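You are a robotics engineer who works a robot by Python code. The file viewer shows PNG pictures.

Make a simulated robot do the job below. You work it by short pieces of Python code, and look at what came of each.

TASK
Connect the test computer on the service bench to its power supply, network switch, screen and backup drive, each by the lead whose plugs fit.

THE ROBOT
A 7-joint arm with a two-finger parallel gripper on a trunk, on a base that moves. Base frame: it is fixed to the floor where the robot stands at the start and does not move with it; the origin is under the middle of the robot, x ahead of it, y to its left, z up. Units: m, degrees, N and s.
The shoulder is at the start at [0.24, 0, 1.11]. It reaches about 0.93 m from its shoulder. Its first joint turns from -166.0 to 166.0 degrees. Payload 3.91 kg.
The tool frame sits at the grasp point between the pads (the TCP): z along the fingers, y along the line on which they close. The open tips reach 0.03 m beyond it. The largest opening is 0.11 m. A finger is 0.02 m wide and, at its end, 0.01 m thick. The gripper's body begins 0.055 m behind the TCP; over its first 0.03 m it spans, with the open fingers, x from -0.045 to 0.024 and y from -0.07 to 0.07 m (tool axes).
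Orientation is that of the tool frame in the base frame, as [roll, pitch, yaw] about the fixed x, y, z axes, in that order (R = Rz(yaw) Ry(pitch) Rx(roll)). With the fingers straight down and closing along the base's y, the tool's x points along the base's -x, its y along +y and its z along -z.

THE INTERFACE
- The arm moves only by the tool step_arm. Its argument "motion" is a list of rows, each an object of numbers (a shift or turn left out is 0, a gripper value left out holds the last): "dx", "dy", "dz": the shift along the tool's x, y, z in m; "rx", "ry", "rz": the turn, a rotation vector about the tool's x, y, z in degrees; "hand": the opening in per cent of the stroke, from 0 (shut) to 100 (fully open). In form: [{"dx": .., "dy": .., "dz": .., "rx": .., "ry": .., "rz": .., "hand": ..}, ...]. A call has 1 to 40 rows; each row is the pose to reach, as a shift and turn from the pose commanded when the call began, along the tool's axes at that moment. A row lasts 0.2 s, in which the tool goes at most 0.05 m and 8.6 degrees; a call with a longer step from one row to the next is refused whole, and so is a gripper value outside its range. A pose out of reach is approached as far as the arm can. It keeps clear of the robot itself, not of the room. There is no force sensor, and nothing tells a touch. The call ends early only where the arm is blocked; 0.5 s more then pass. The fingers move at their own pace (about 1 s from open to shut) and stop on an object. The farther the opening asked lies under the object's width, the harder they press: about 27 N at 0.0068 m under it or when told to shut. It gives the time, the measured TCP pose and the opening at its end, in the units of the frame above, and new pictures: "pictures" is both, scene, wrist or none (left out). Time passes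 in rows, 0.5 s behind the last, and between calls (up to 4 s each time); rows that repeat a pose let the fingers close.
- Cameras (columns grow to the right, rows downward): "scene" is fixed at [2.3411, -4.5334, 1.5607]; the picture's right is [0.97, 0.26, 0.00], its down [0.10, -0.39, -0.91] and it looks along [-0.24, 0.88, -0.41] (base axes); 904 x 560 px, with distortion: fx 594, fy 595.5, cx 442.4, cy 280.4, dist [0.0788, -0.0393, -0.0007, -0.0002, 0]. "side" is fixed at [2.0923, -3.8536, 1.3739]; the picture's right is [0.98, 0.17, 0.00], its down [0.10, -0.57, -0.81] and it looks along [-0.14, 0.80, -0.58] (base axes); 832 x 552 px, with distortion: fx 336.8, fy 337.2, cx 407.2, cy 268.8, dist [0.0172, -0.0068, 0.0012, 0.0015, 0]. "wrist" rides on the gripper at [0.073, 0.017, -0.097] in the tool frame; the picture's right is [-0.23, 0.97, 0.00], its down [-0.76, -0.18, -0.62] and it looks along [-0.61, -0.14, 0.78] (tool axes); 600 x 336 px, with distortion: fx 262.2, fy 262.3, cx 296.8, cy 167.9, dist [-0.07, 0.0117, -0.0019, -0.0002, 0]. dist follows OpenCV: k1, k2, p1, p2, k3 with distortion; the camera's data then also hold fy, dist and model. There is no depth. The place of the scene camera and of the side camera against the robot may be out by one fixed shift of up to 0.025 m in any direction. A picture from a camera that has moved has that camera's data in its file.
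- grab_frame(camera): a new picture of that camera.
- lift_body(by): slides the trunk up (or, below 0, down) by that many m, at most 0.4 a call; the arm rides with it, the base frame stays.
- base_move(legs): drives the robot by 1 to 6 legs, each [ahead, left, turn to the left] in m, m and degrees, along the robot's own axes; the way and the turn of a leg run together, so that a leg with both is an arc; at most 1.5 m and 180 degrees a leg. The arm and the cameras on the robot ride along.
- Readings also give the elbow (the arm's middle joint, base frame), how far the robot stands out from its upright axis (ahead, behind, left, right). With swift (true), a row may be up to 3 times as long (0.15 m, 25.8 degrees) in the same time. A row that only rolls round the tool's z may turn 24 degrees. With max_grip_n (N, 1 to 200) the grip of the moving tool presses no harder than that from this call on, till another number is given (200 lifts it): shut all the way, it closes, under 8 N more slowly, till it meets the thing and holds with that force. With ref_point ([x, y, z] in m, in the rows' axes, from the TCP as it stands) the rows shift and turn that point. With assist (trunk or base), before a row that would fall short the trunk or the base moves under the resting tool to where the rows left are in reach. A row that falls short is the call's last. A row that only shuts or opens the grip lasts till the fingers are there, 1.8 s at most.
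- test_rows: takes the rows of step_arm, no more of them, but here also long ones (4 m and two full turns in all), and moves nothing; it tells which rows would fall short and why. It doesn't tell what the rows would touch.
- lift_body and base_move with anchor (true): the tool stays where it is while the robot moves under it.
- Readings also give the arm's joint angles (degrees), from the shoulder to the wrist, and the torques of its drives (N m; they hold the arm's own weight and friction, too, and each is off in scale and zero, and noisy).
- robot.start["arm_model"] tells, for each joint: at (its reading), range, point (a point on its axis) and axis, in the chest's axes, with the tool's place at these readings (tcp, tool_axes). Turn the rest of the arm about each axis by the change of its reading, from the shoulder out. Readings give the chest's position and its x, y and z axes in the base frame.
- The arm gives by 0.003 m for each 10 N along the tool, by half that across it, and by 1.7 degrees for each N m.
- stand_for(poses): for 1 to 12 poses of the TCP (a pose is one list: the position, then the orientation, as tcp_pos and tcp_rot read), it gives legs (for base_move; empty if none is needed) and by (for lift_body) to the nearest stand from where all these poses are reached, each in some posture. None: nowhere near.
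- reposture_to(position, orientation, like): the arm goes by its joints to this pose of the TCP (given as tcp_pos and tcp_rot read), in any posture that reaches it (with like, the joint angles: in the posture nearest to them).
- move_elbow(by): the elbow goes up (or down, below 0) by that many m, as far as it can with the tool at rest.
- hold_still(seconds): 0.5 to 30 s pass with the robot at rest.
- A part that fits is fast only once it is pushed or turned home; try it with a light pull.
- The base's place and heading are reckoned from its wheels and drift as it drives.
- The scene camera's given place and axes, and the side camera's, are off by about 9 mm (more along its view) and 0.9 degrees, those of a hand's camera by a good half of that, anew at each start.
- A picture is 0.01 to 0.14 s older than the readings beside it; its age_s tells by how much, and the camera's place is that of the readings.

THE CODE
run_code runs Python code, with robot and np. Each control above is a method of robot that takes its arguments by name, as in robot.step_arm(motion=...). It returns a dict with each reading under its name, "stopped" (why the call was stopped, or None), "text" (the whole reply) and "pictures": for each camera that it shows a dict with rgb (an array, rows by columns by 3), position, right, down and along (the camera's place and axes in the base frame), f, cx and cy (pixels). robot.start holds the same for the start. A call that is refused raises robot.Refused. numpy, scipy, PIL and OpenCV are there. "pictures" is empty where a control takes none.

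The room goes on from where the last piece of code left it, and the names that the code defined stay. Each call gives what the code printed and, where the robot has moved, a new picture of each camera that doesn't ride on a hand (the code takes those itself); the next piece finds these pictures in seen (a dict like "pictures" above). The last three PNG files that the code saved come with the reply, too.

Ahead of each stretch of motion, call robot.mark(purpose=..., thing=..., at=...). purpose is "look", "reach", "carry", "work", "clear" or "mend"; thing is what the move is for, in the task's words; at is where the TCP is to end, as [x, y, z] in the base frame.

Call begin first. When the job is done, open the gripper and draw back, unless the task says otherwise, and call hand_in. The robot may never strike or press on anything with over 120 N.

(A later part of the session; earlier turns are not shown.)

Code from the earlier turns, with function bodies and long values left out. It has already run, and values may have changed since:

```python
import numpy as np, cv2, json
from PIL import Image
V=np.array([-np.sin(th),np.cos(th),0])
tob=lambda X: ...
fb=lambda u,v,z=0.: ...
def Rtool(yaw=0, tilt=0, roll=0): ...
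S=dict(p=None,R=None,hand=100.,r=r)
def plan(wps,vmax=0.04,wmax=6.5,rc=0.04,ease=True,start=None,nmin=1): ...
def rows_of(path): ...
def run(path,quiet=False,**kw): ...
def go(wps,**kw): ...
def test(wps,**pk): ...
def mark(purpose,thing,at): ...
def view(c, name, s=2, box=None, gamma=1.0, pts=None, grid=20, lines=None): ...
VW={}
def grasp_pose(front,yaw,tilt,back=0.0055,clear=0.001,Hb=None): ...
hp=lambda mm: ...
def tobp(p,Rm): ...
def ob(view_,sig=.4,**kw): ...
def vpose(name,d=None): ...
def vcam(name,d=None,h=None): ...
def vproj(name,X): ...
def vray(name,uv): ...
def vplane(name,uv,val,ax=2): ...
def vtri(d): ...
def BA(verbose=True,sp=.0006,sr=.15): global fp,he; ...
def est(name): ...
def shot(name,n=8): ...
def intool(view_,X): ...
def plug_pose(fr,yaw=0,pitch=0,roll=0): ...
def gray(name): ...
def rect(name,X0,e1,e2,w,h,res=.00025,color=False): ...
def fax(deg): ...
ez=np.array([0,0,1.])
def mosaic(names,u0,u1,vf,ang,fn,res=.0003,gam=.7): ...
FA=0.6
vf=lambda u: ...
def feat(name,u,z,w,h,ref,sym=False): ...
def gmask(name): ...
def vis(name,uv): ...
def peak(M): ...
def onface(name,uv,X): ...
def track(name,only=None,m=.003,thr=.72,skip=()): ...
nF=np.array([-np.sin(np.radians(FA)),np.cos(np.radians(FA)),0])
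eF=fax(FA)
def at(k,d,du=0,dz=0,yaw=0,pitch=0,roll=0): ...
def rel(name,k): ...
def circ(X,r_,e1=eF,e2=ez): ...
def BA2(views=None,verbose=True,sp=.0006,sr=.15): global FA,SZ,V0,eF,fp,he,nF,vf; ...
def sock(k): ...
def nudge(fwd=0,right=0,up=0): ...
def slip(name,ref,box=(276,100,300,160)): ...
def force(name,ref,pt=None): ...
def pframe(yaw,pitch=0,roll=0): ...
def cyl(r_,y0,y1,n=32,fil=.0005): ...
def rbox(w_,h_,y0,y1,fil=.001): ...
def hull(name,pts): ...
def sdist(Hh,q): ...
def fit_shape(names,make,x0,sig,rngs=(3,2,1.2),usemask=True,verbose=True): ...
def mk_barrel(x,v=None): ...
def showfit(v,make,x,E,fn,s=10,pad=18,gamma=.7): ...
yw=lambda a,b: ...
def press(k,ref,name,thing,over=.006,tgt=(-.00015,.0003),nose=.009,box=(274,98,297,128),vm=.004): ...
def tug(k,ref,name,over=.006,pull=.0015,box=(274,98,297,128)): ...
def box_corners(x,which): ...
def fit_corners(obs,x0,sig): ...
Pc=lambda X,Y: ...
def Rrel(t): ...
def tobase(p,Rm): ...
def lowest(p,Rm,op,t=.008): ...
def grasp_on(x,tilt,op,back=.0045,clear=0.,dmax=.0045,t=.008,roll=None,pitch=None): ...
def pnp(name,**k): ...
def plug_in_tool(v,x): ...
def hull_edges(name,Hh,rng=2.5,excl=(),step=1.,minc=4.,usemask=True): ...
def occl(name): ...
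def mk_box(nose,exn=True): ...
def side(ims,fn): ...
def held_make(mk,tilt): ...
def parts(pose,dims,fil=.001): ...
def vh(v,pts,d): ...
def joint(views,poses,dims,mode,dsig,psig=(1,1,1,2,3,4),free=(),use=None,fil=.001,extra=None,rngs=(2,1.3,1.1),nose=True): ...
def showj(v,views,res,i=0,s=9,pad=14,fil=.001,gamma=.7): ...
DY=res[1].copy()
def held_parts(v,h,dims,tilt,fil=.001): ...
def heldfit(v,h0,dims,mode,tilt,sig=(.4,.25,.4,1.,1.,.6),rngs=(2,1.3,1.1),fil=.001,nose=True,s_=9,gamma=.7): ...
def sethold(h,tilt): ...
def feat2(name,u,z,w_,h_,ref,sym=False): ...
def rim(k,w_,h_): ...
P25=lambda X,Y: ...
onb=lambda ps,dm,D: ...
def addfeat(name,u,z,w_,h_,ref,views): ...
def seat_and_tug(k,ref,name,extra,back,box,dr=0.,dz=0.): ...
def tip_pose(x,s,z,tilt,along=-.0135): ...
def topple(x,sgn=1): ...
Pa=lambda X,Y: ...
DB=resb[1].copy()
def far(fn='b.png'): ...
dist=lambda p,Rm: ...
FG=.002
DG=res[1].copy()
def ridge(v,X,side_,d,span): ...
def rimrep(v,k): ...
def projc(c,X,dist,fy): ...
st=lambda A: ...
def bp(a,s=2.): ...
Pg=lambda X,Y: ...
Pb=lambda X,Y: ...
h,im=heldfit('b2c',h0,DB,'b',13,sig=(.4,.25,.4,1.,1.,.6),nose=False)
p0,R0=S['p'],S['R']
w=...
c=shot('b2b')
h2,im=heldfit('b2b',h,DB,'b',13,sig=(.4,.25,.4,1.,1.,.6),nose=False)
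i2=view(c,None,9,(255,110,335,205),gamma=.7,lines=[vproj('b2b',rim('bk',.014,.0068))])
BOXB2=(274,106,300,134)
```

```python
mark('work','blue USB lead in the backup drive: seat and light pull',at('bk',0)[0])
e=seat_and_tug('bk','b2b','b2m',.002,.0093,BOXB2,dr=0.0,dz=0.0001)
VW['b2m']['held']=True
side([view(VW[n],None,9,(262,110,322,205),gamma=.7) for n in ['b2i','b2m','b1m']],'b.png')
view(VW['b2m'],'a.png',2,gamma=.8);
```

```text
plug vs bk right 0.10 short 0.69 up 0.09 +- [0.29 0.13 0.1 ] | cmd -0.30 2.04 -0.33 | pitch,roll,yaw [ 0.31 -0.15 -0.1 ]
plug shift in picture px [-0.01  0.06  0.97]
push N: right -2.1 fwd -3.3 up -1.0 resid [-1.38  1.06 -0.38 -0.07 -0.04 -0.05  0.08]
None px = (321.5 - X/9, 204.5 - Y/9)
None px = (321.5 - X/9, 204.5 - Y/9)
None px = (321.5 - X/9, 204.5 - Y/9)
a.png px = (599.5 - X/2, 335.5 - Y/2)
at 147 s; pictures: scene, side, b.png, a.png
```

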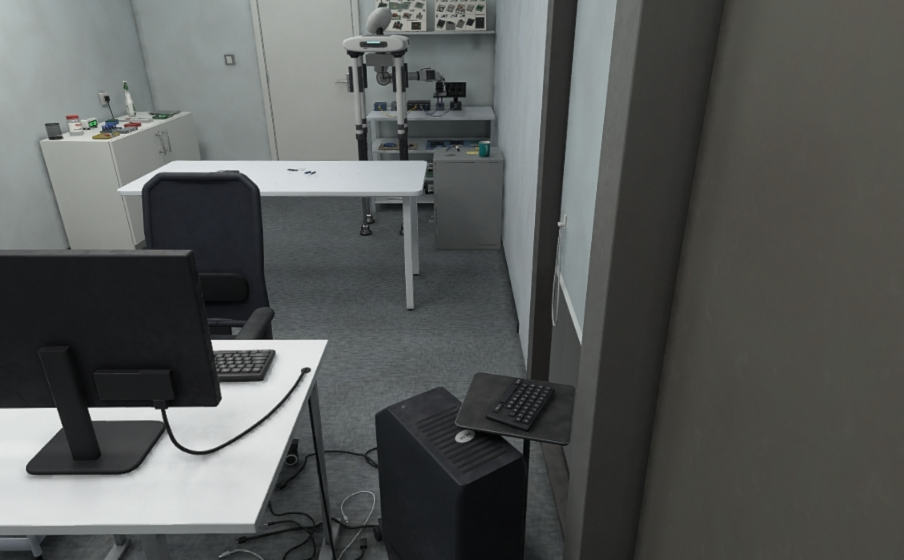

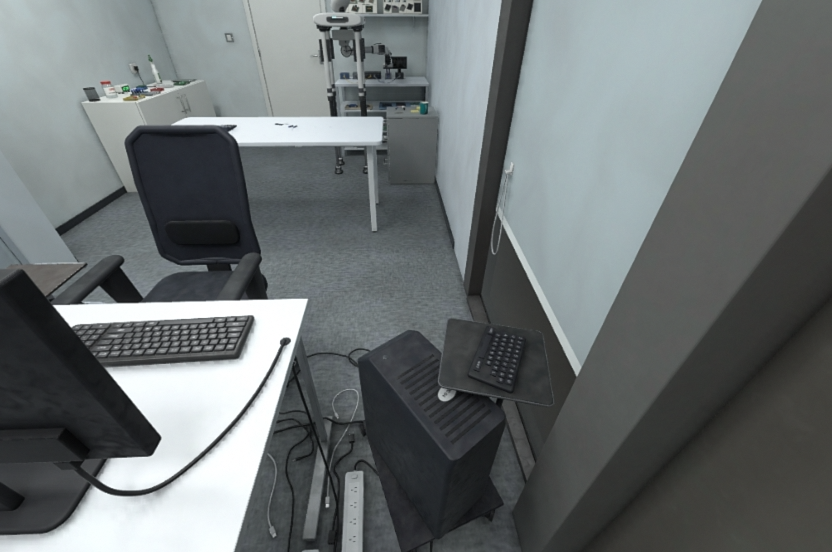

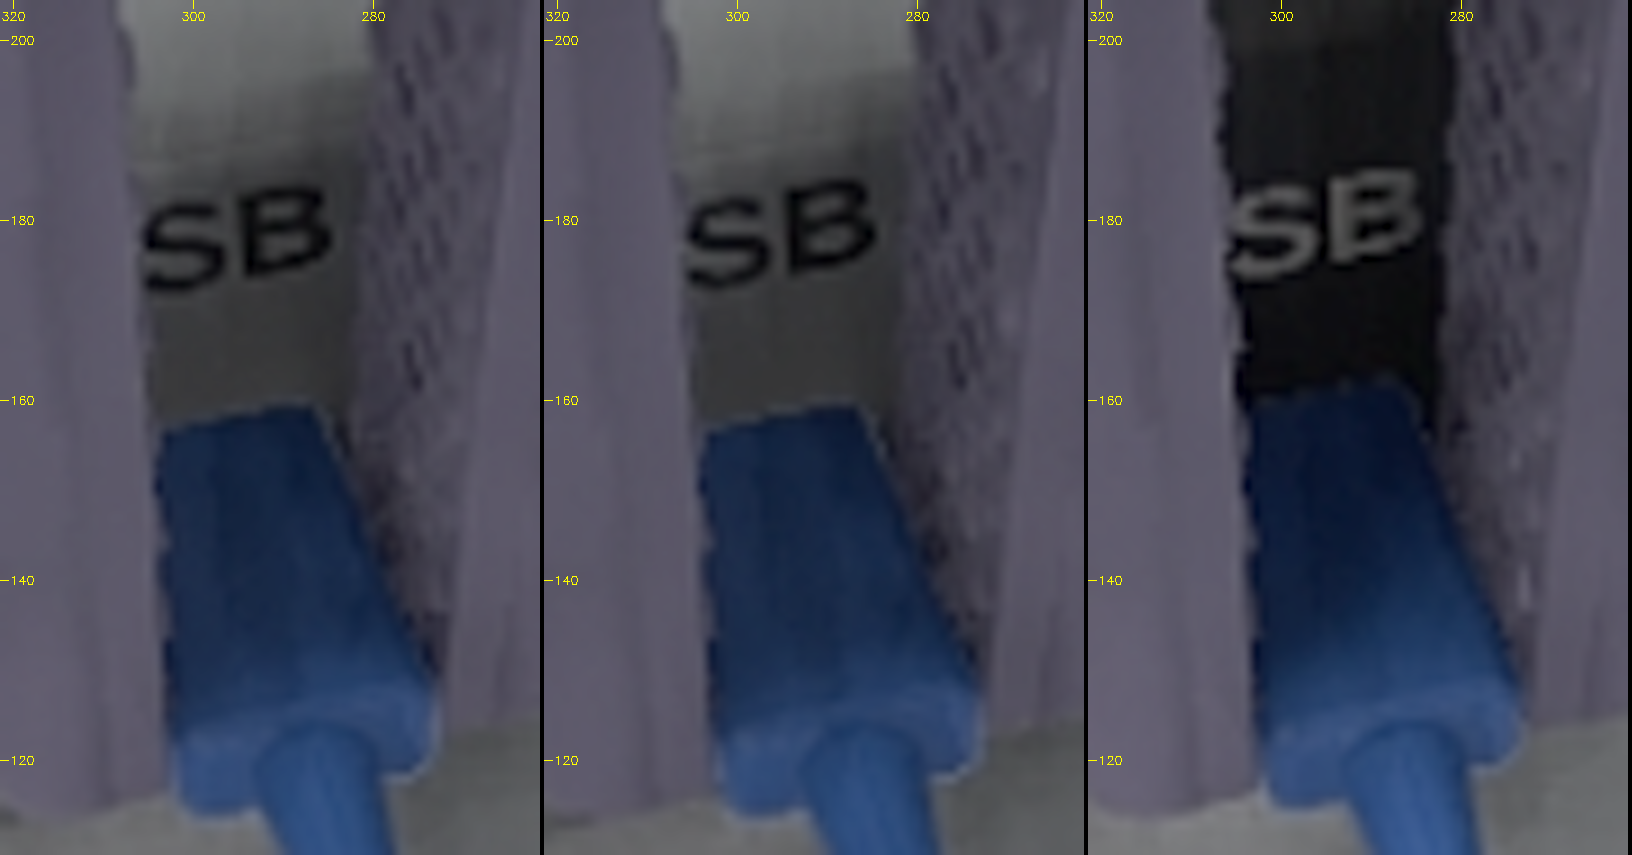

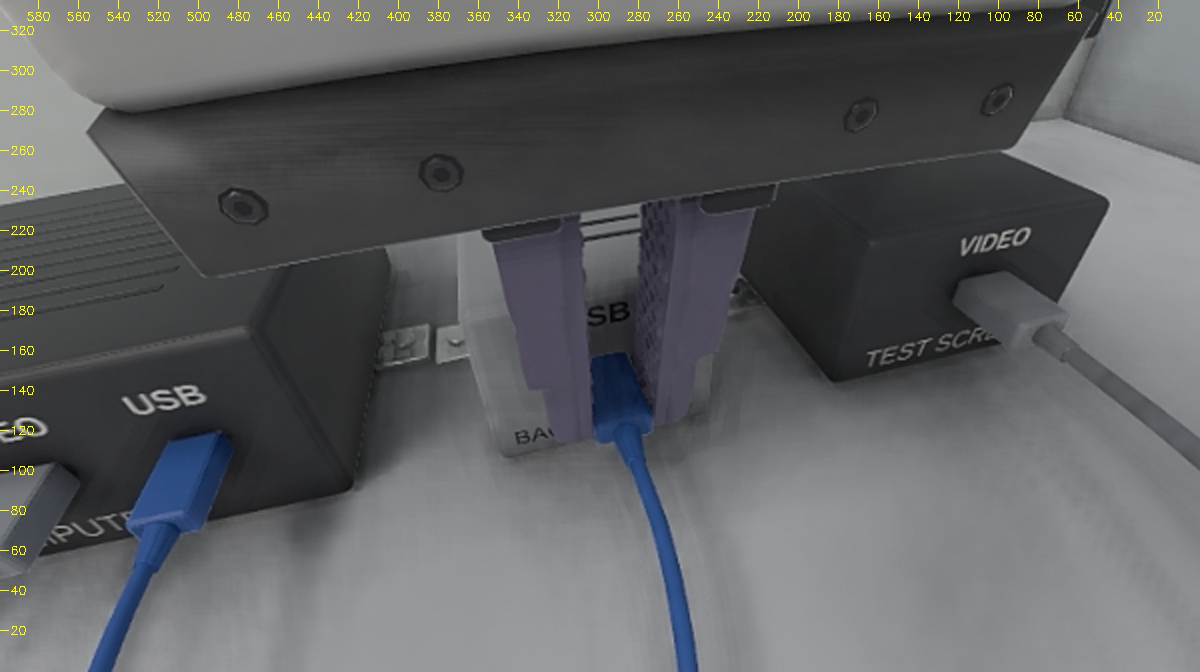

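```python
def seatfit(k,views,dims,mode,fil=.001,s=7):
    sv=sock(k)*1e3
    rg=joint(views,[np.r_[sv,FA,0,0]],dims,mode,[.1]*6,psig=(1,1.5,1,1,2,2),fil=fil,nose=False)
    print(k,'right, short, up',np.round([(np.array(rg[0][0][:3])-sv)@a for a in (eF,-nF,ez)],2))
    return [showj(v,views,rg,s=s,fil=fil,pad=8) for v in views]
a1=seatfit('usb',['b2h','b2b','b2m','g2m'],DB,'b')
a2=seatfit('sc',['b2b','b2m'],DG,None,FG)
side(a1,'a.png');side(a2,'b.png')
```

```text
pose [461.04 346.87 835.43   0.73   0.15   0.32] +- [0.04 0.05 0.05 0.14 0.17 0.33]
dims [15.33  7.86 26.95 12.04  4.81  8.44] +- [0.05 0.06 0.06 0.1  0.1  0.1 ] views []
usb right, short, up [0.   0.34 0.12]
None px = (500.5 - X/7, 174.5 - Y/7)
None px = (528.5 - X/7, 152.5 - Y/7)
None px = (544.5 - X/7, 135.5 - Y/7)
None px = (248.5 - X/7, 192.5 - Y/7)
pose [711.52 349.97 835.48  -0.55   0.13  -0.81] +- [0.44 0.34 0.31 0.5  0.36 0.66]
dims [19.61 11.32 27.45 13.95  4.84  8.37] +- [0.09 0.09 0.09 0.1  0.1  0.1 ] views []
sc right, short, up [-0.04  0.35  0.12]
None px = (149.5 - X/7, 220.5 - Y/7)
None px = (135.5 - X/7, 210.5 - Y/7)
at 147 s; pictures: a.png, b.png
```

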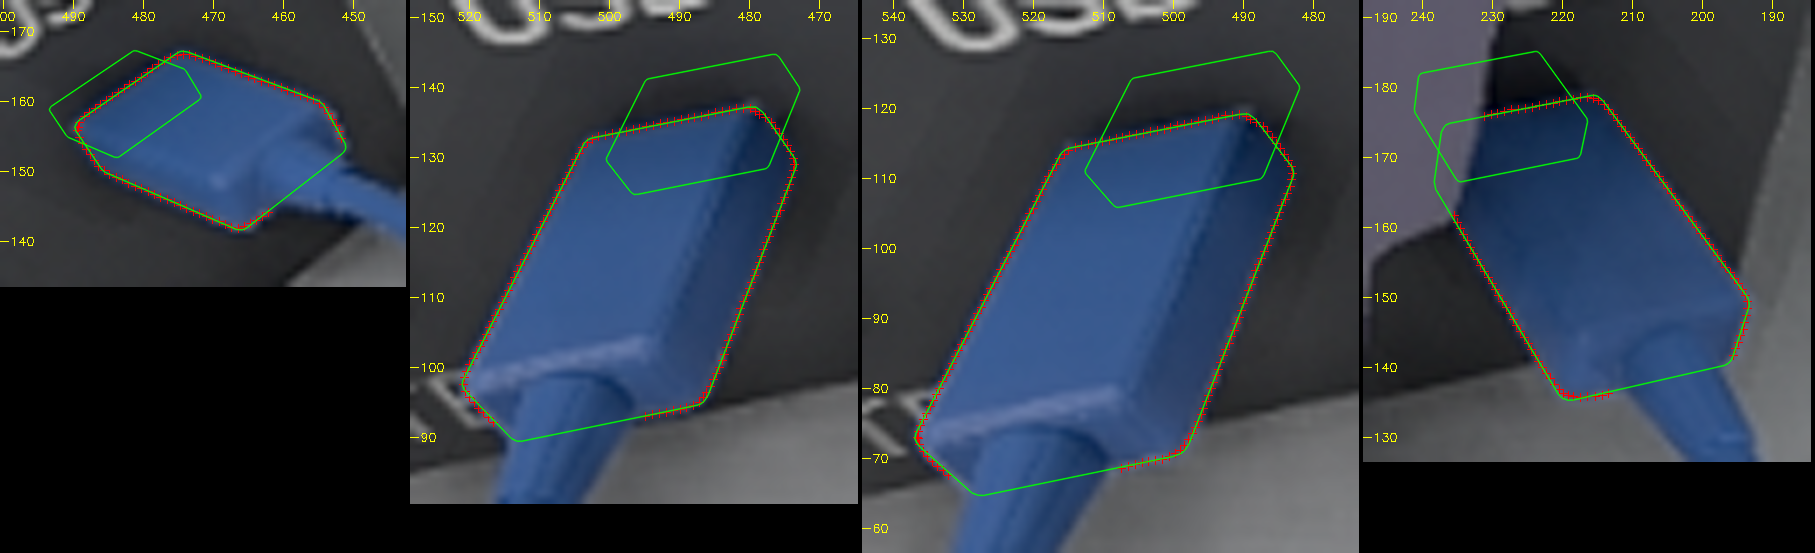

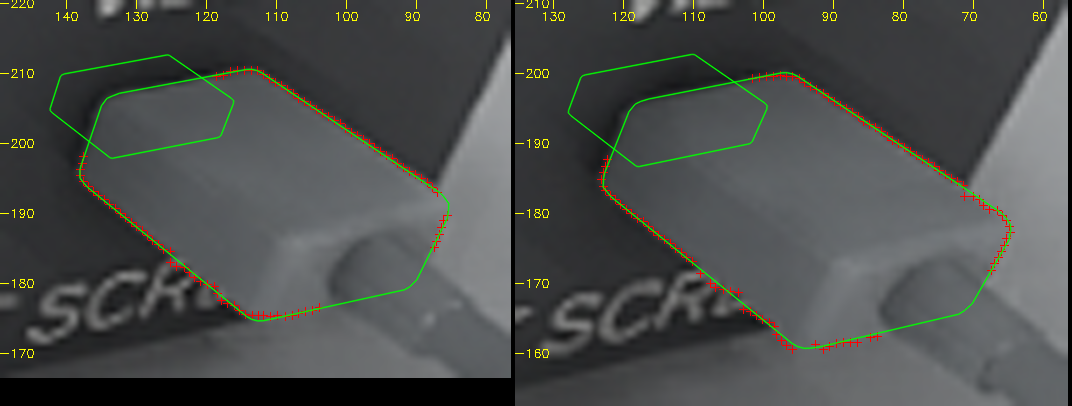

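```python
p1=S['p']-S['R'][:,2]*.05-V*.008
pe,Re=fb(.39,.13,.985),Rtool(0,17)
w=[(p1,S['R'],hp(28),.025),(pe,Re,hp(70),.04)]
test(w)
path=plan(w)
t=robot.test_rows(motion=rows_of(path))['text']
if 'every row is in reach' in t:
    mark('clear','blue USB lead at the backup drive',pe)
    run([(S['p'],S['R'],hp(28))],quiet=True)
    go(w)
    c=shot('end');pnp('end');view(c,'a.png',3,gamma=.8)
```

```text
11 rows
every row is in reach
t 150.4 tcp(b) [0.3908 0.1283 0.984 ] err mm(b) [ 0.8 -1.7 -1. ] deg [-0.   -0.    0.04] grip 0.0696 
 q [115.6, 106.6, -84.3, 136.8, 98.6, -66.1, 24.1] tq [0.73, 8.45, 7.66, -1.4, -0.04, 0.34, -0.03] elbow [ 0.4957 -0.2767  1.2251] trunk [-0.633, 0.05]
end 13 ['sw_lab', 'sw_t1', 'sw_t3', 'ps_lab0', 'ps_lab1', 'ps_t2', 'pc_lablan', 'pc_labvid0', 'pc_labvid1', 'pc_labusb', 'sw_n', 'sc_t0', 'sc_t1'] 
  rms px 0.11 d [-0.3  0.1  0. ] [-0.01 -0.09 -0.01]
a.png px = (599.5 - X/3, 335.5 - Y/3)
at 150 s; pictures: scene, side, a.png
```

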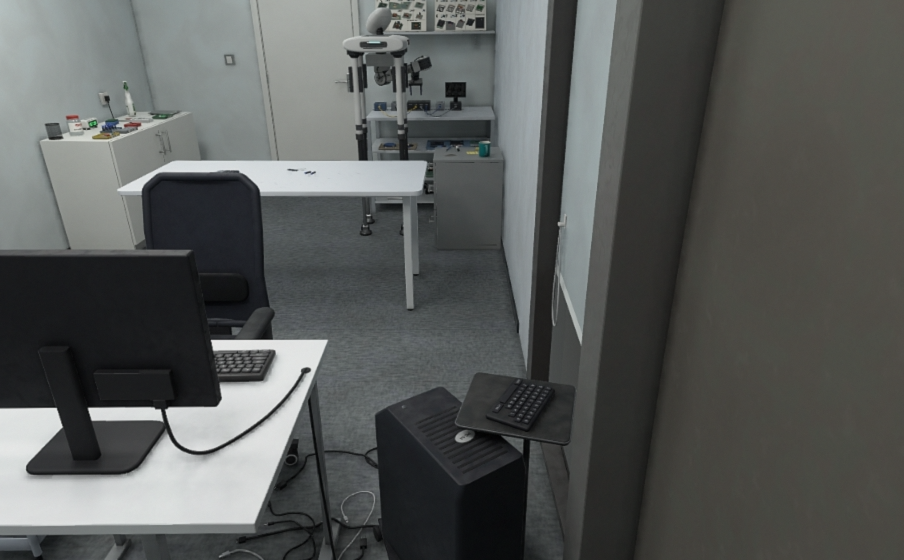

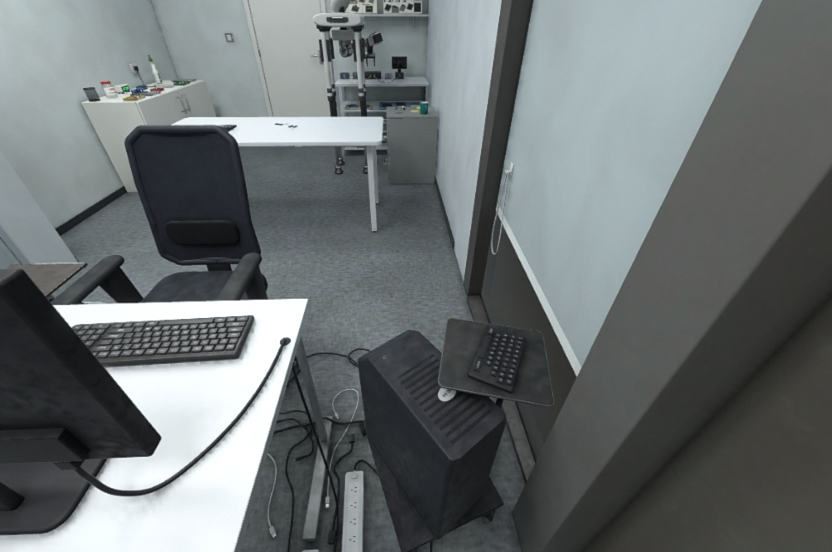

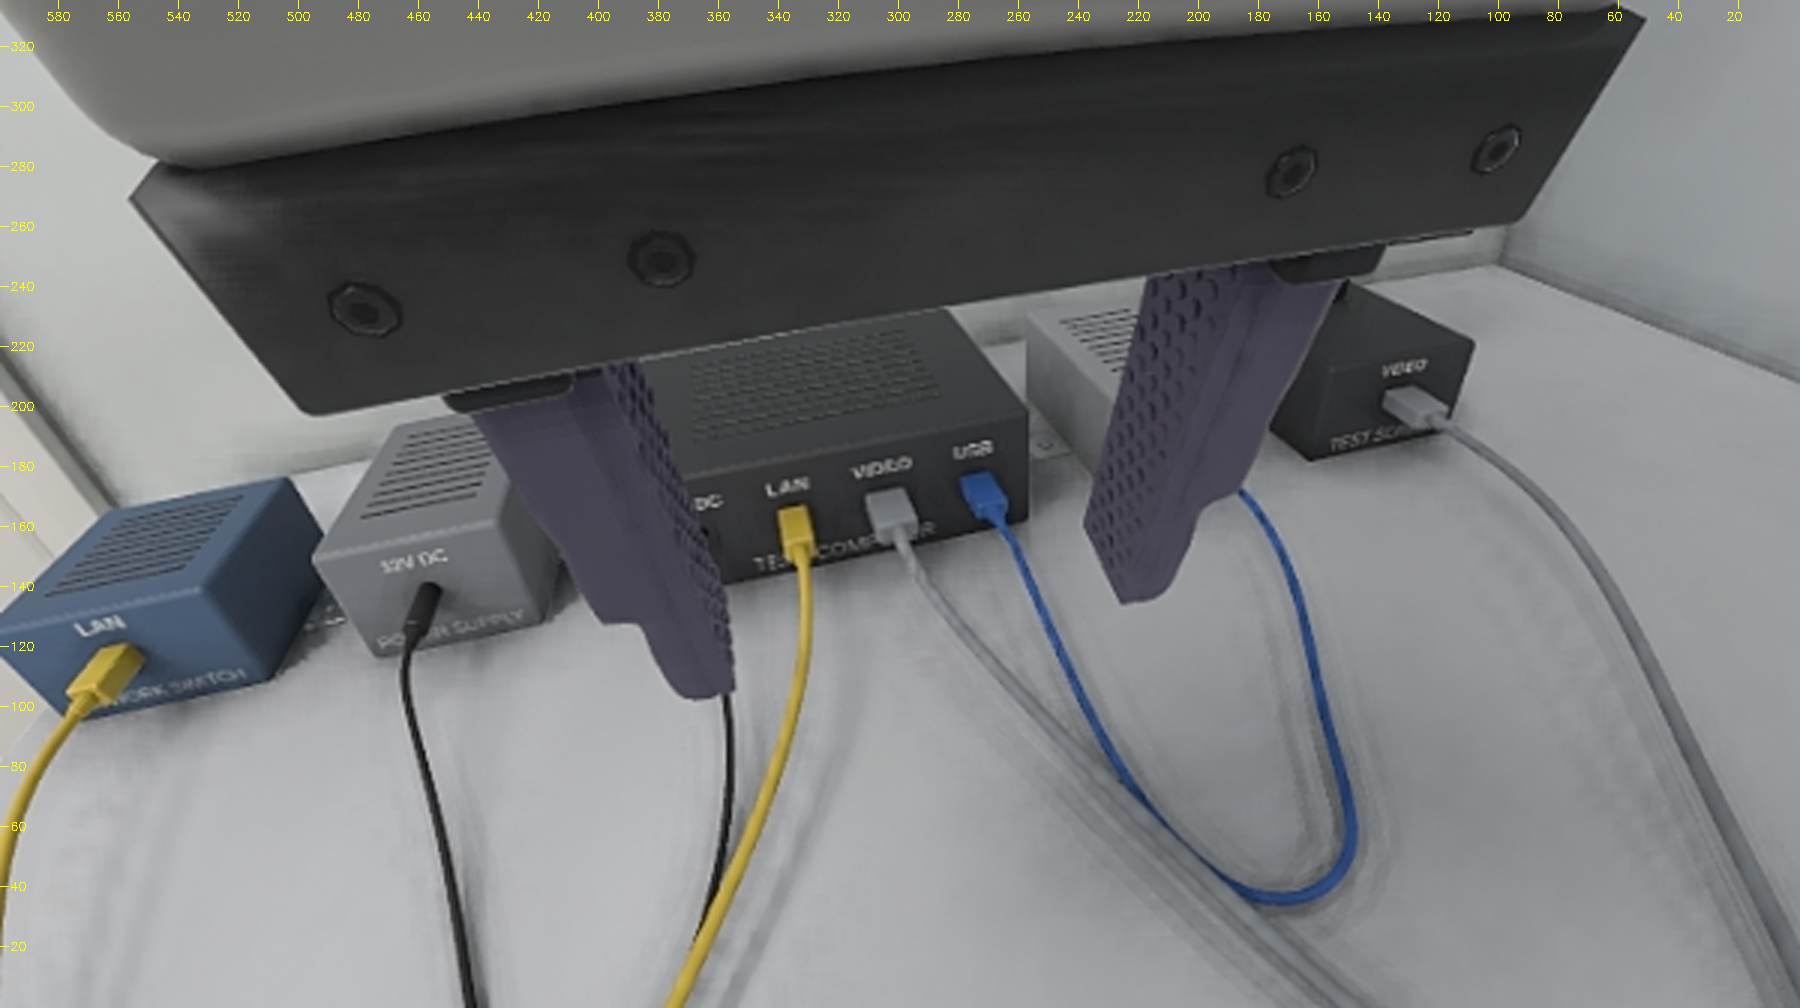

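```python
print(vproj('end',np.array([sock('bk'),sock('dc')])))
mark('clear','gripper open, clear of the leads',S['p'])
run([(S['p'],S['R'],100.)],quiet=True)
c=shot('end2');pnp('end2');view(c,'a.png',3,gamma=.8)
ims=[]
for k in ['sw','ps','dc','lan','vid','usb','bk','sc']:
    q=vproj('end2',sock(k)-nF*.01)[0]
    ims.append(view(c,None,8,(q[0]-24,q[1]-24,q[0]+24,q[1]+24),gamma=.6,grid=0,pts=vproj('end2',sock(k))))
ims=[np.pad(a,((0,390-a.shape[0]),(0,390-a.shape[1]),(0,0))) for a in ims]
Image.fromarray(np.vstack([np.hstack(ims[:4]),np.hstack(ims[4:])])).save('b.png')
far('c.png')
```

```text
[[204.7888 189.3923]
 [366.3551 156.9139]]
end2 11 ['sw_lab', 'sw_t1', 'sw_t2', 'sw_t3', 'pc_labdc1', 'pc_lablan', 'pc_labvid0', 'pc_labvid1', 'pc_labusb', 'pc_labdc0', 'sw_n'] 
  rms px 0.10 d [-0.3  0.2 -0. ] [ 0.02 -0.   -0.01]
a.png px = (599.5 - X/3, 335.5 - Y/3)
None px = (585.5 - X/8, 135.5 - Y/8)
None px = (481.5 - X/8, 156.5 - Y/8)
None px = (389.5 - X/8, 176.5 - Y/8)
None px = (357.5 - X/8, 182.5 - Y/8)
None px = (326.5 - X/8, 189.5 - Y/8)
None px = (295.5 - X/8, 195.5 - Y/8)
None px = (224.5 - X/8, 209.5 - Y/8)
None px = (152.5 - X/8, 224.5 - Y/8)
at 151 s; pictures: scene, side, a.png, b.png, c.png
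```

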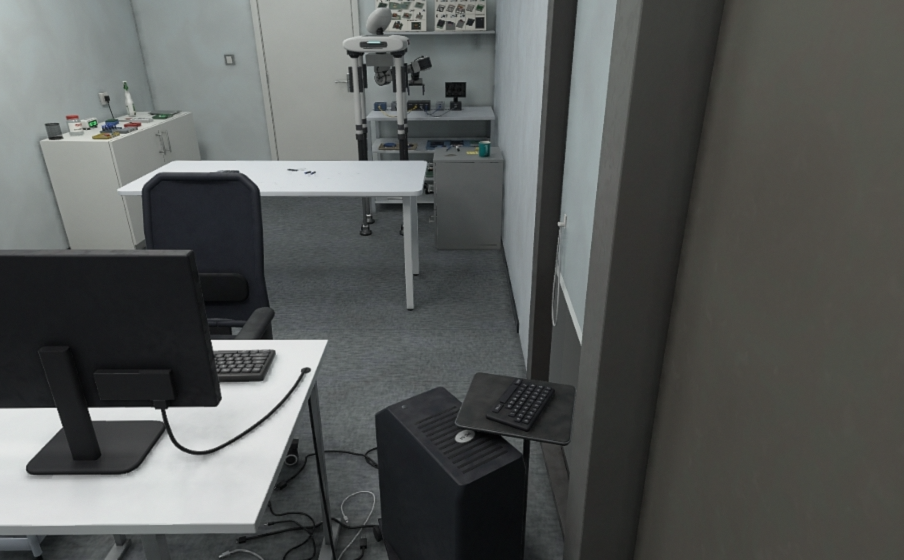

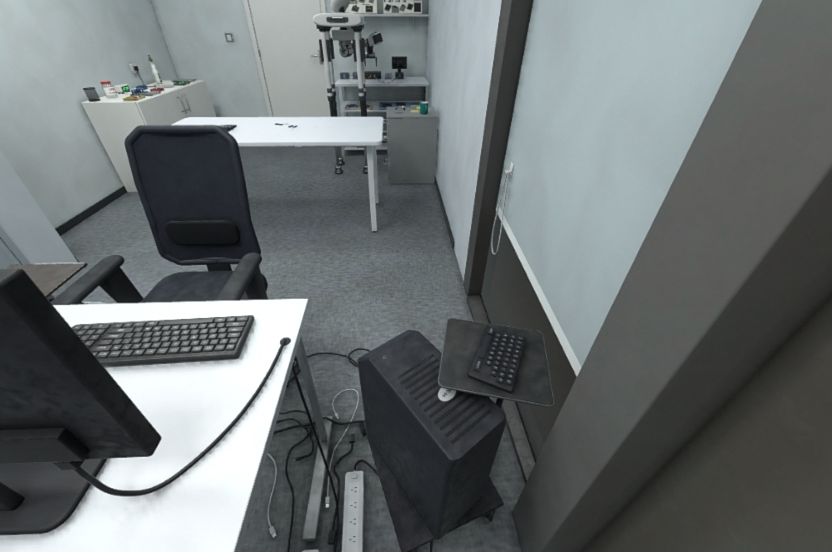

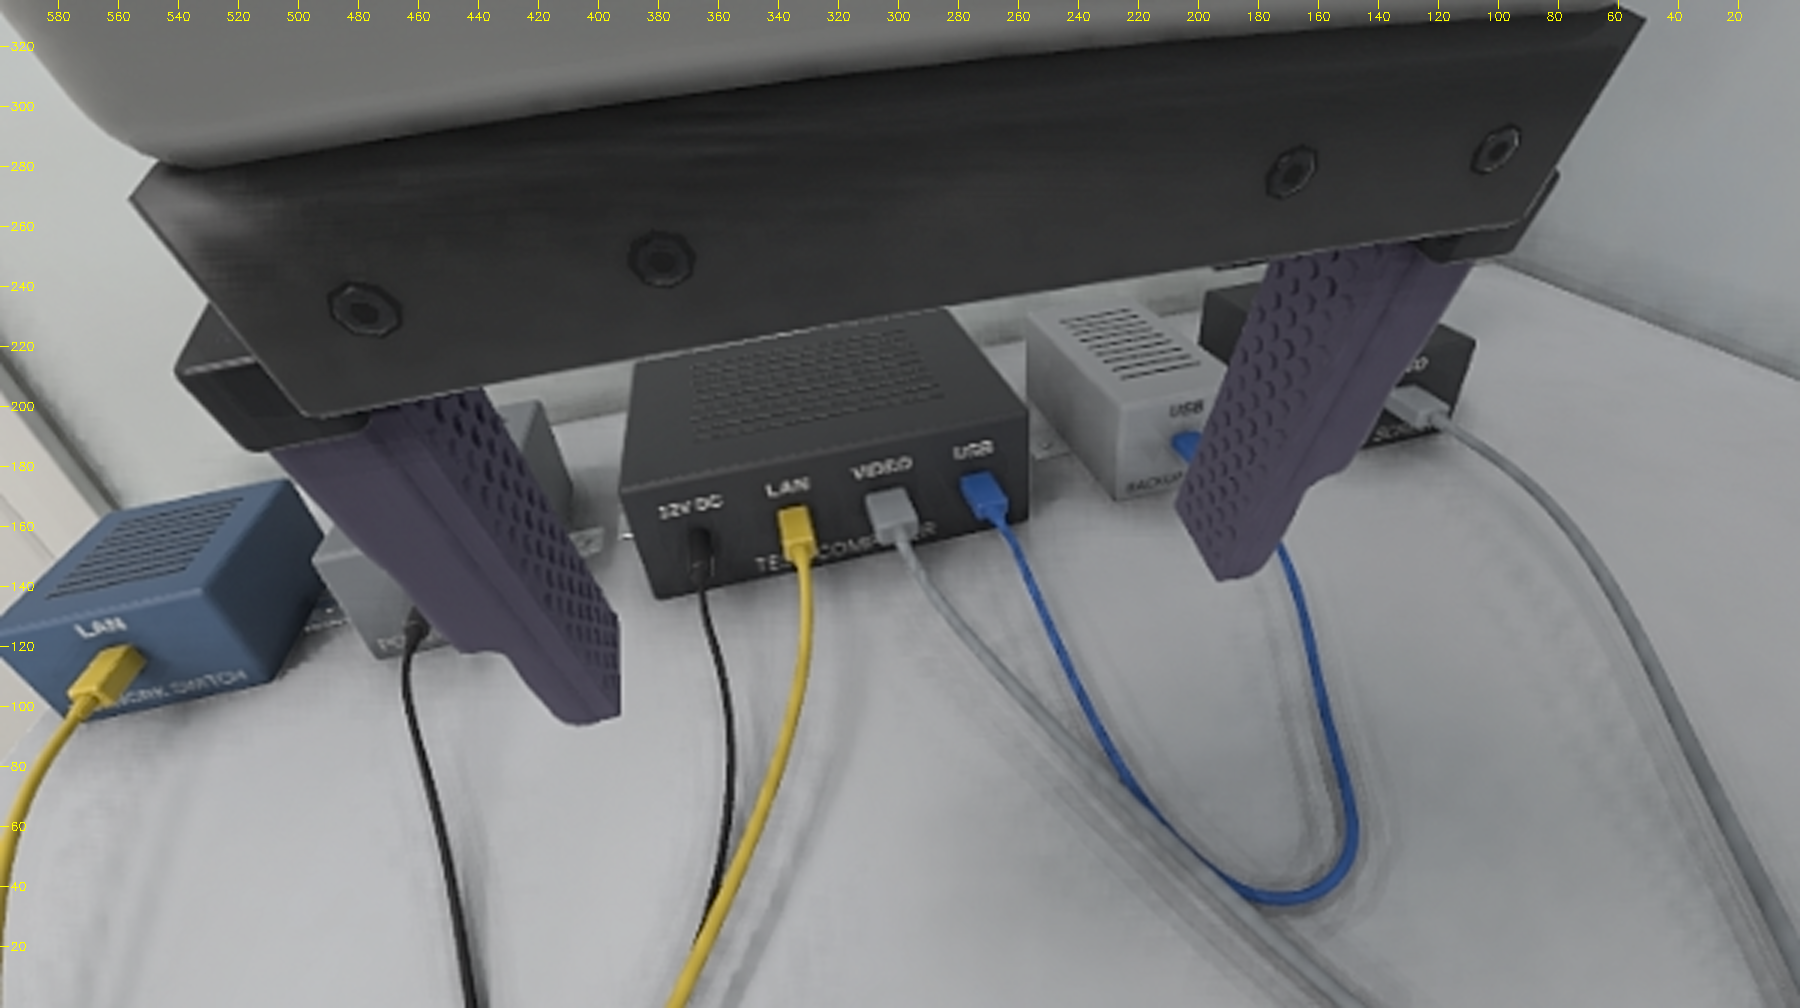

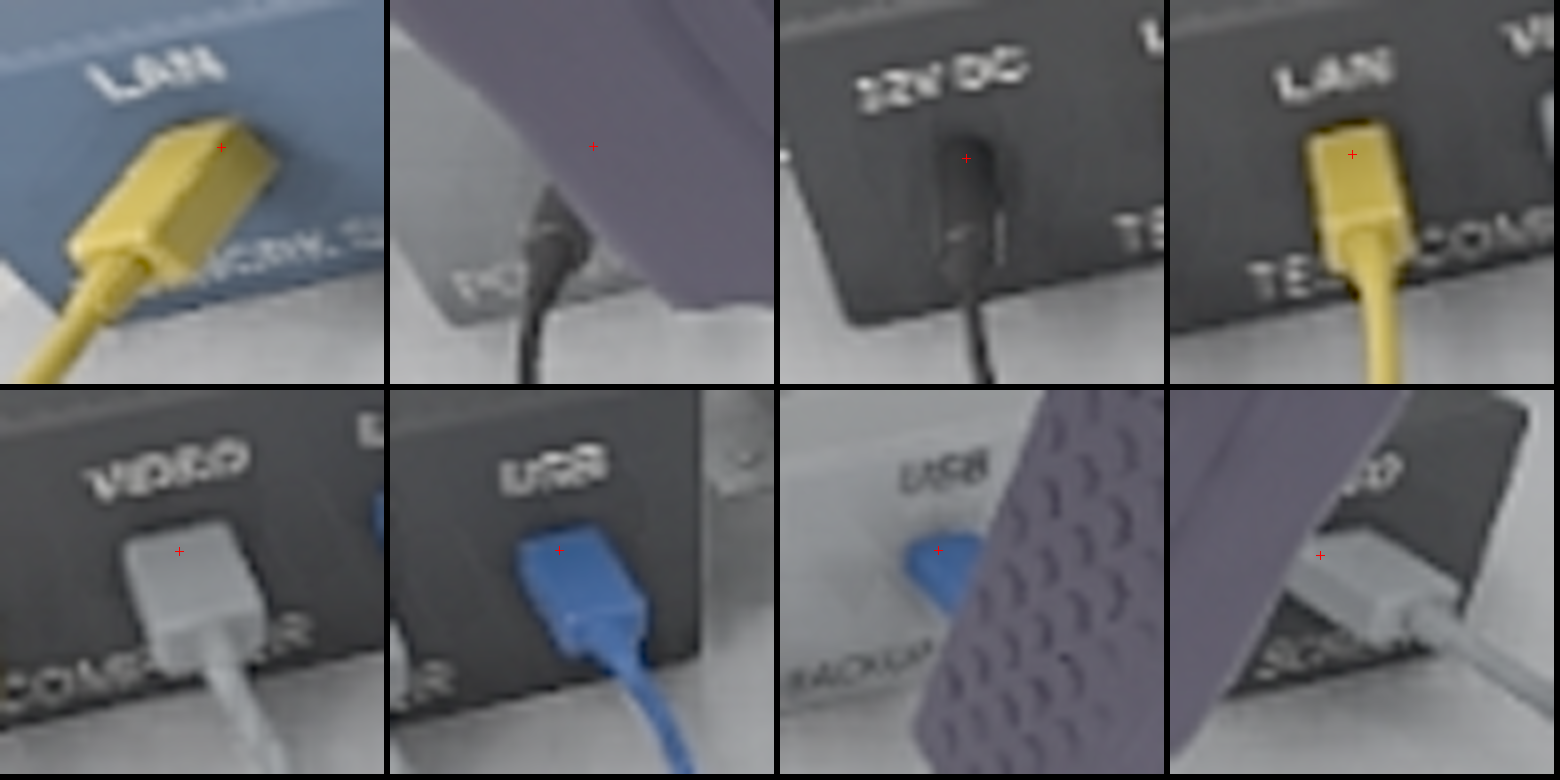

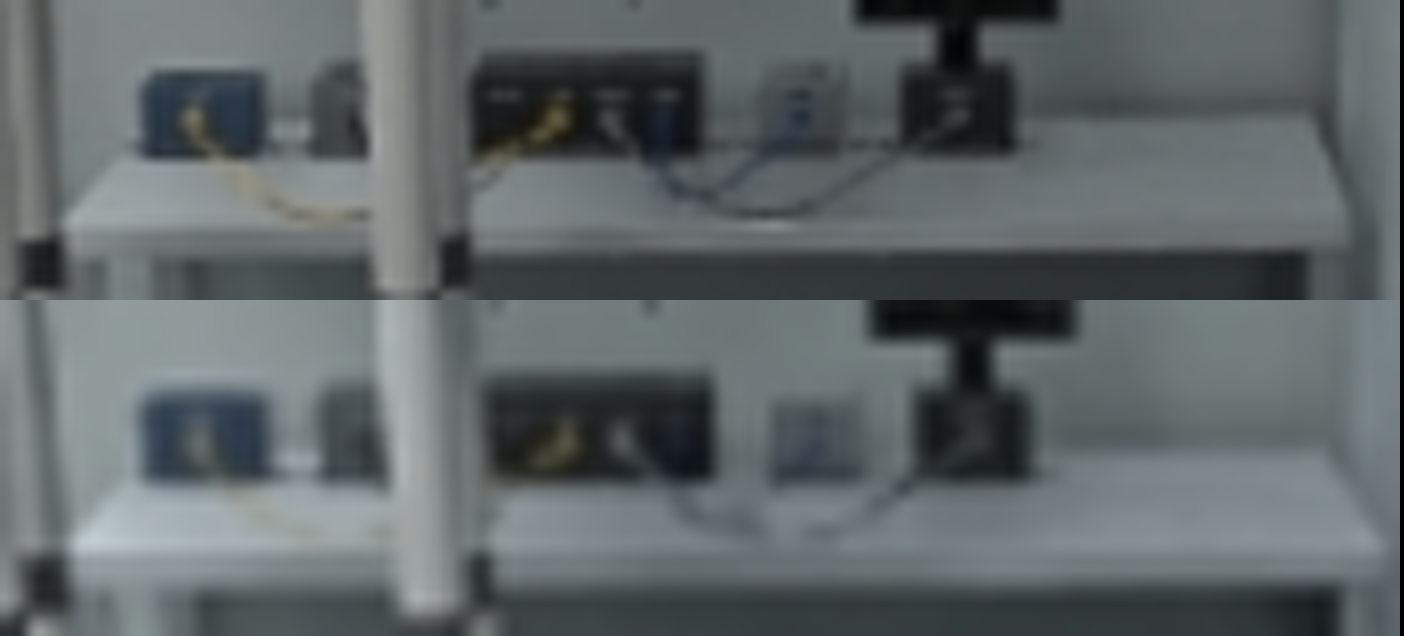

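```python
a1=seatfit('lan',['g2m','g2r','end2'],DY,'y')
a2=seatfit('sw',['end','end2'],DY,'y')
ims=[]
for v,k in [('end','ps'),('g2m','dc'),('g2r','dc')]:
    q=vproj(v,sock(k)-nF*.01)[0]
    th_=np.linspace(0,2*np.pi,24);ring=np.array([sock(k)+.0055*(eF*np.cos(a)+ez*np.sin(a)) for a in th_])
    ims.append(view(VW[v],None,8,(q[0]-28,q[1]-32,q[0]+28,q[1]+32),gamma=.5,grid=0,lines=[vproj(v,ring)]))
side(ims,'a.png');side(a1+a2[:1],'b.png')
```

```text
pose [368.71 345.75 835.55   0.41   0.32  -0.66] +- [0.07 0.22 0.24 0.19 0.63 0.5 ]
dims [13.28 11.6  26.98 12.04  8.26 11.21] +- [0.06 0.09 0.09 0.1  0.1  0.1 ] views []
lan right, short, up [-0.3   0.37  0.19]
None px = (399.5 - X/7, 169.5 - Y/7)
None px = (378.5 - X/7, 137.5 - Y/7)
None px = (347.5 - X/7, 177.5 - Y/7)
pose [ 57.2  342.09 835.72   0.23   0.44   0.53] +- [0.69 0.7  0.48 0.7  0.58 1.2 ]
dims [13.32 11.6  26.98 12.04  8.26 11.21] +- [0.09 0.09 0.1  0.1  0.1  0.1 ] views []
sw right, short, up [0.15 0.29 0.34]
None px = (584.5 - X/7, 133.5 - Y/7)
None px = (584.5 - X/7, 132.5 - Y/7)
None px = (485.5 - X/8, 165.5 - Y/8)
None px = (488.5 - X/8, 144.5 - Y/8)
None px = (450.5 - X/8, 121.5 - Y/8)
at 151 s; pictures: a.png, b.png
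```

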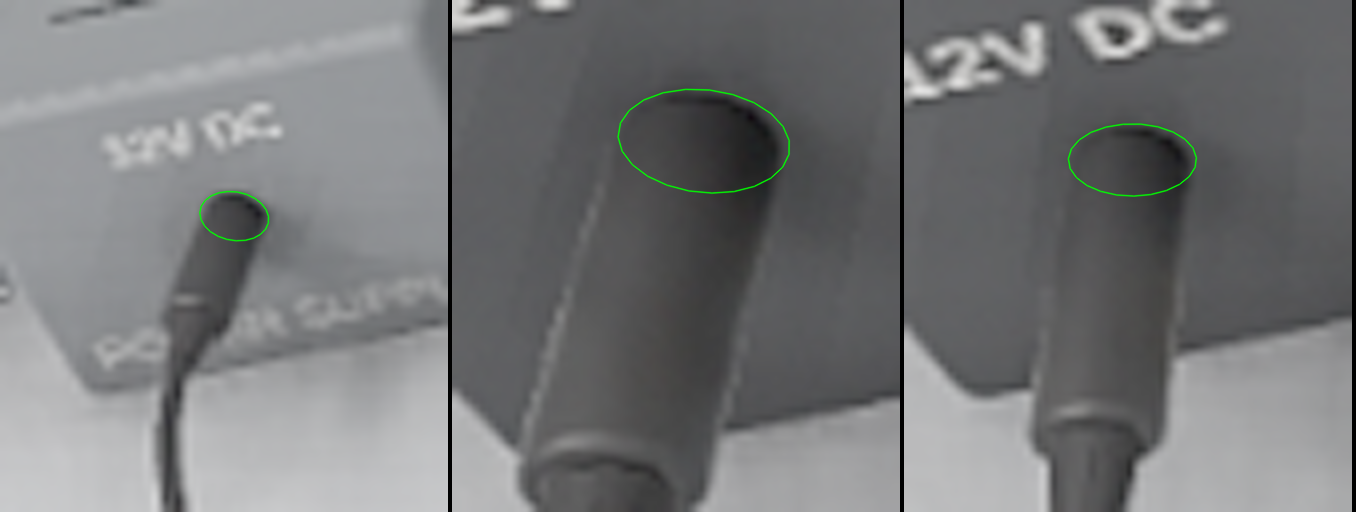

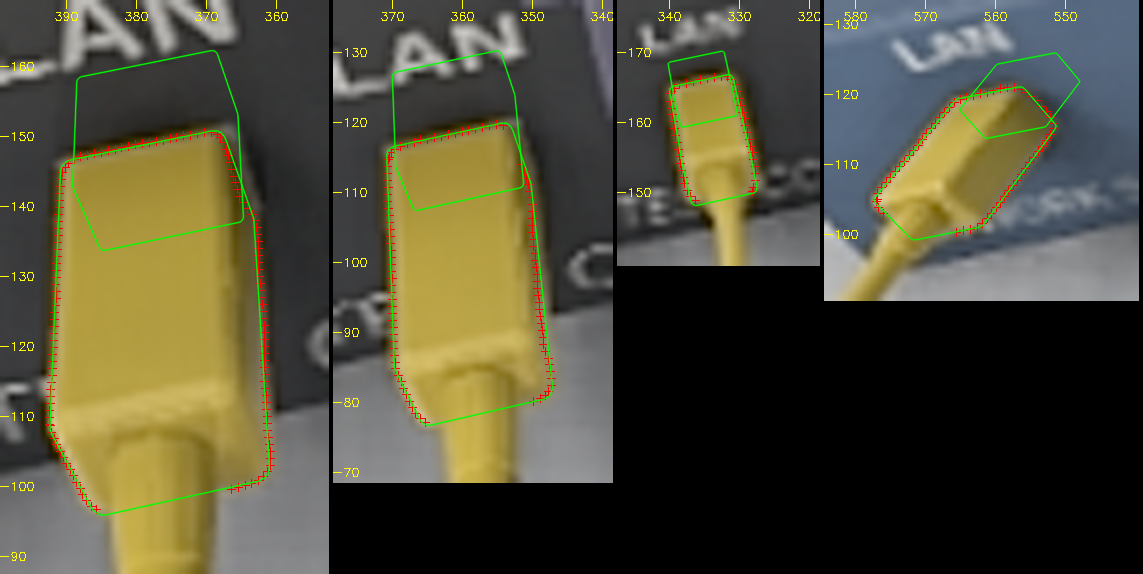

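Request:
hand_in()

```text
Handed in.
```

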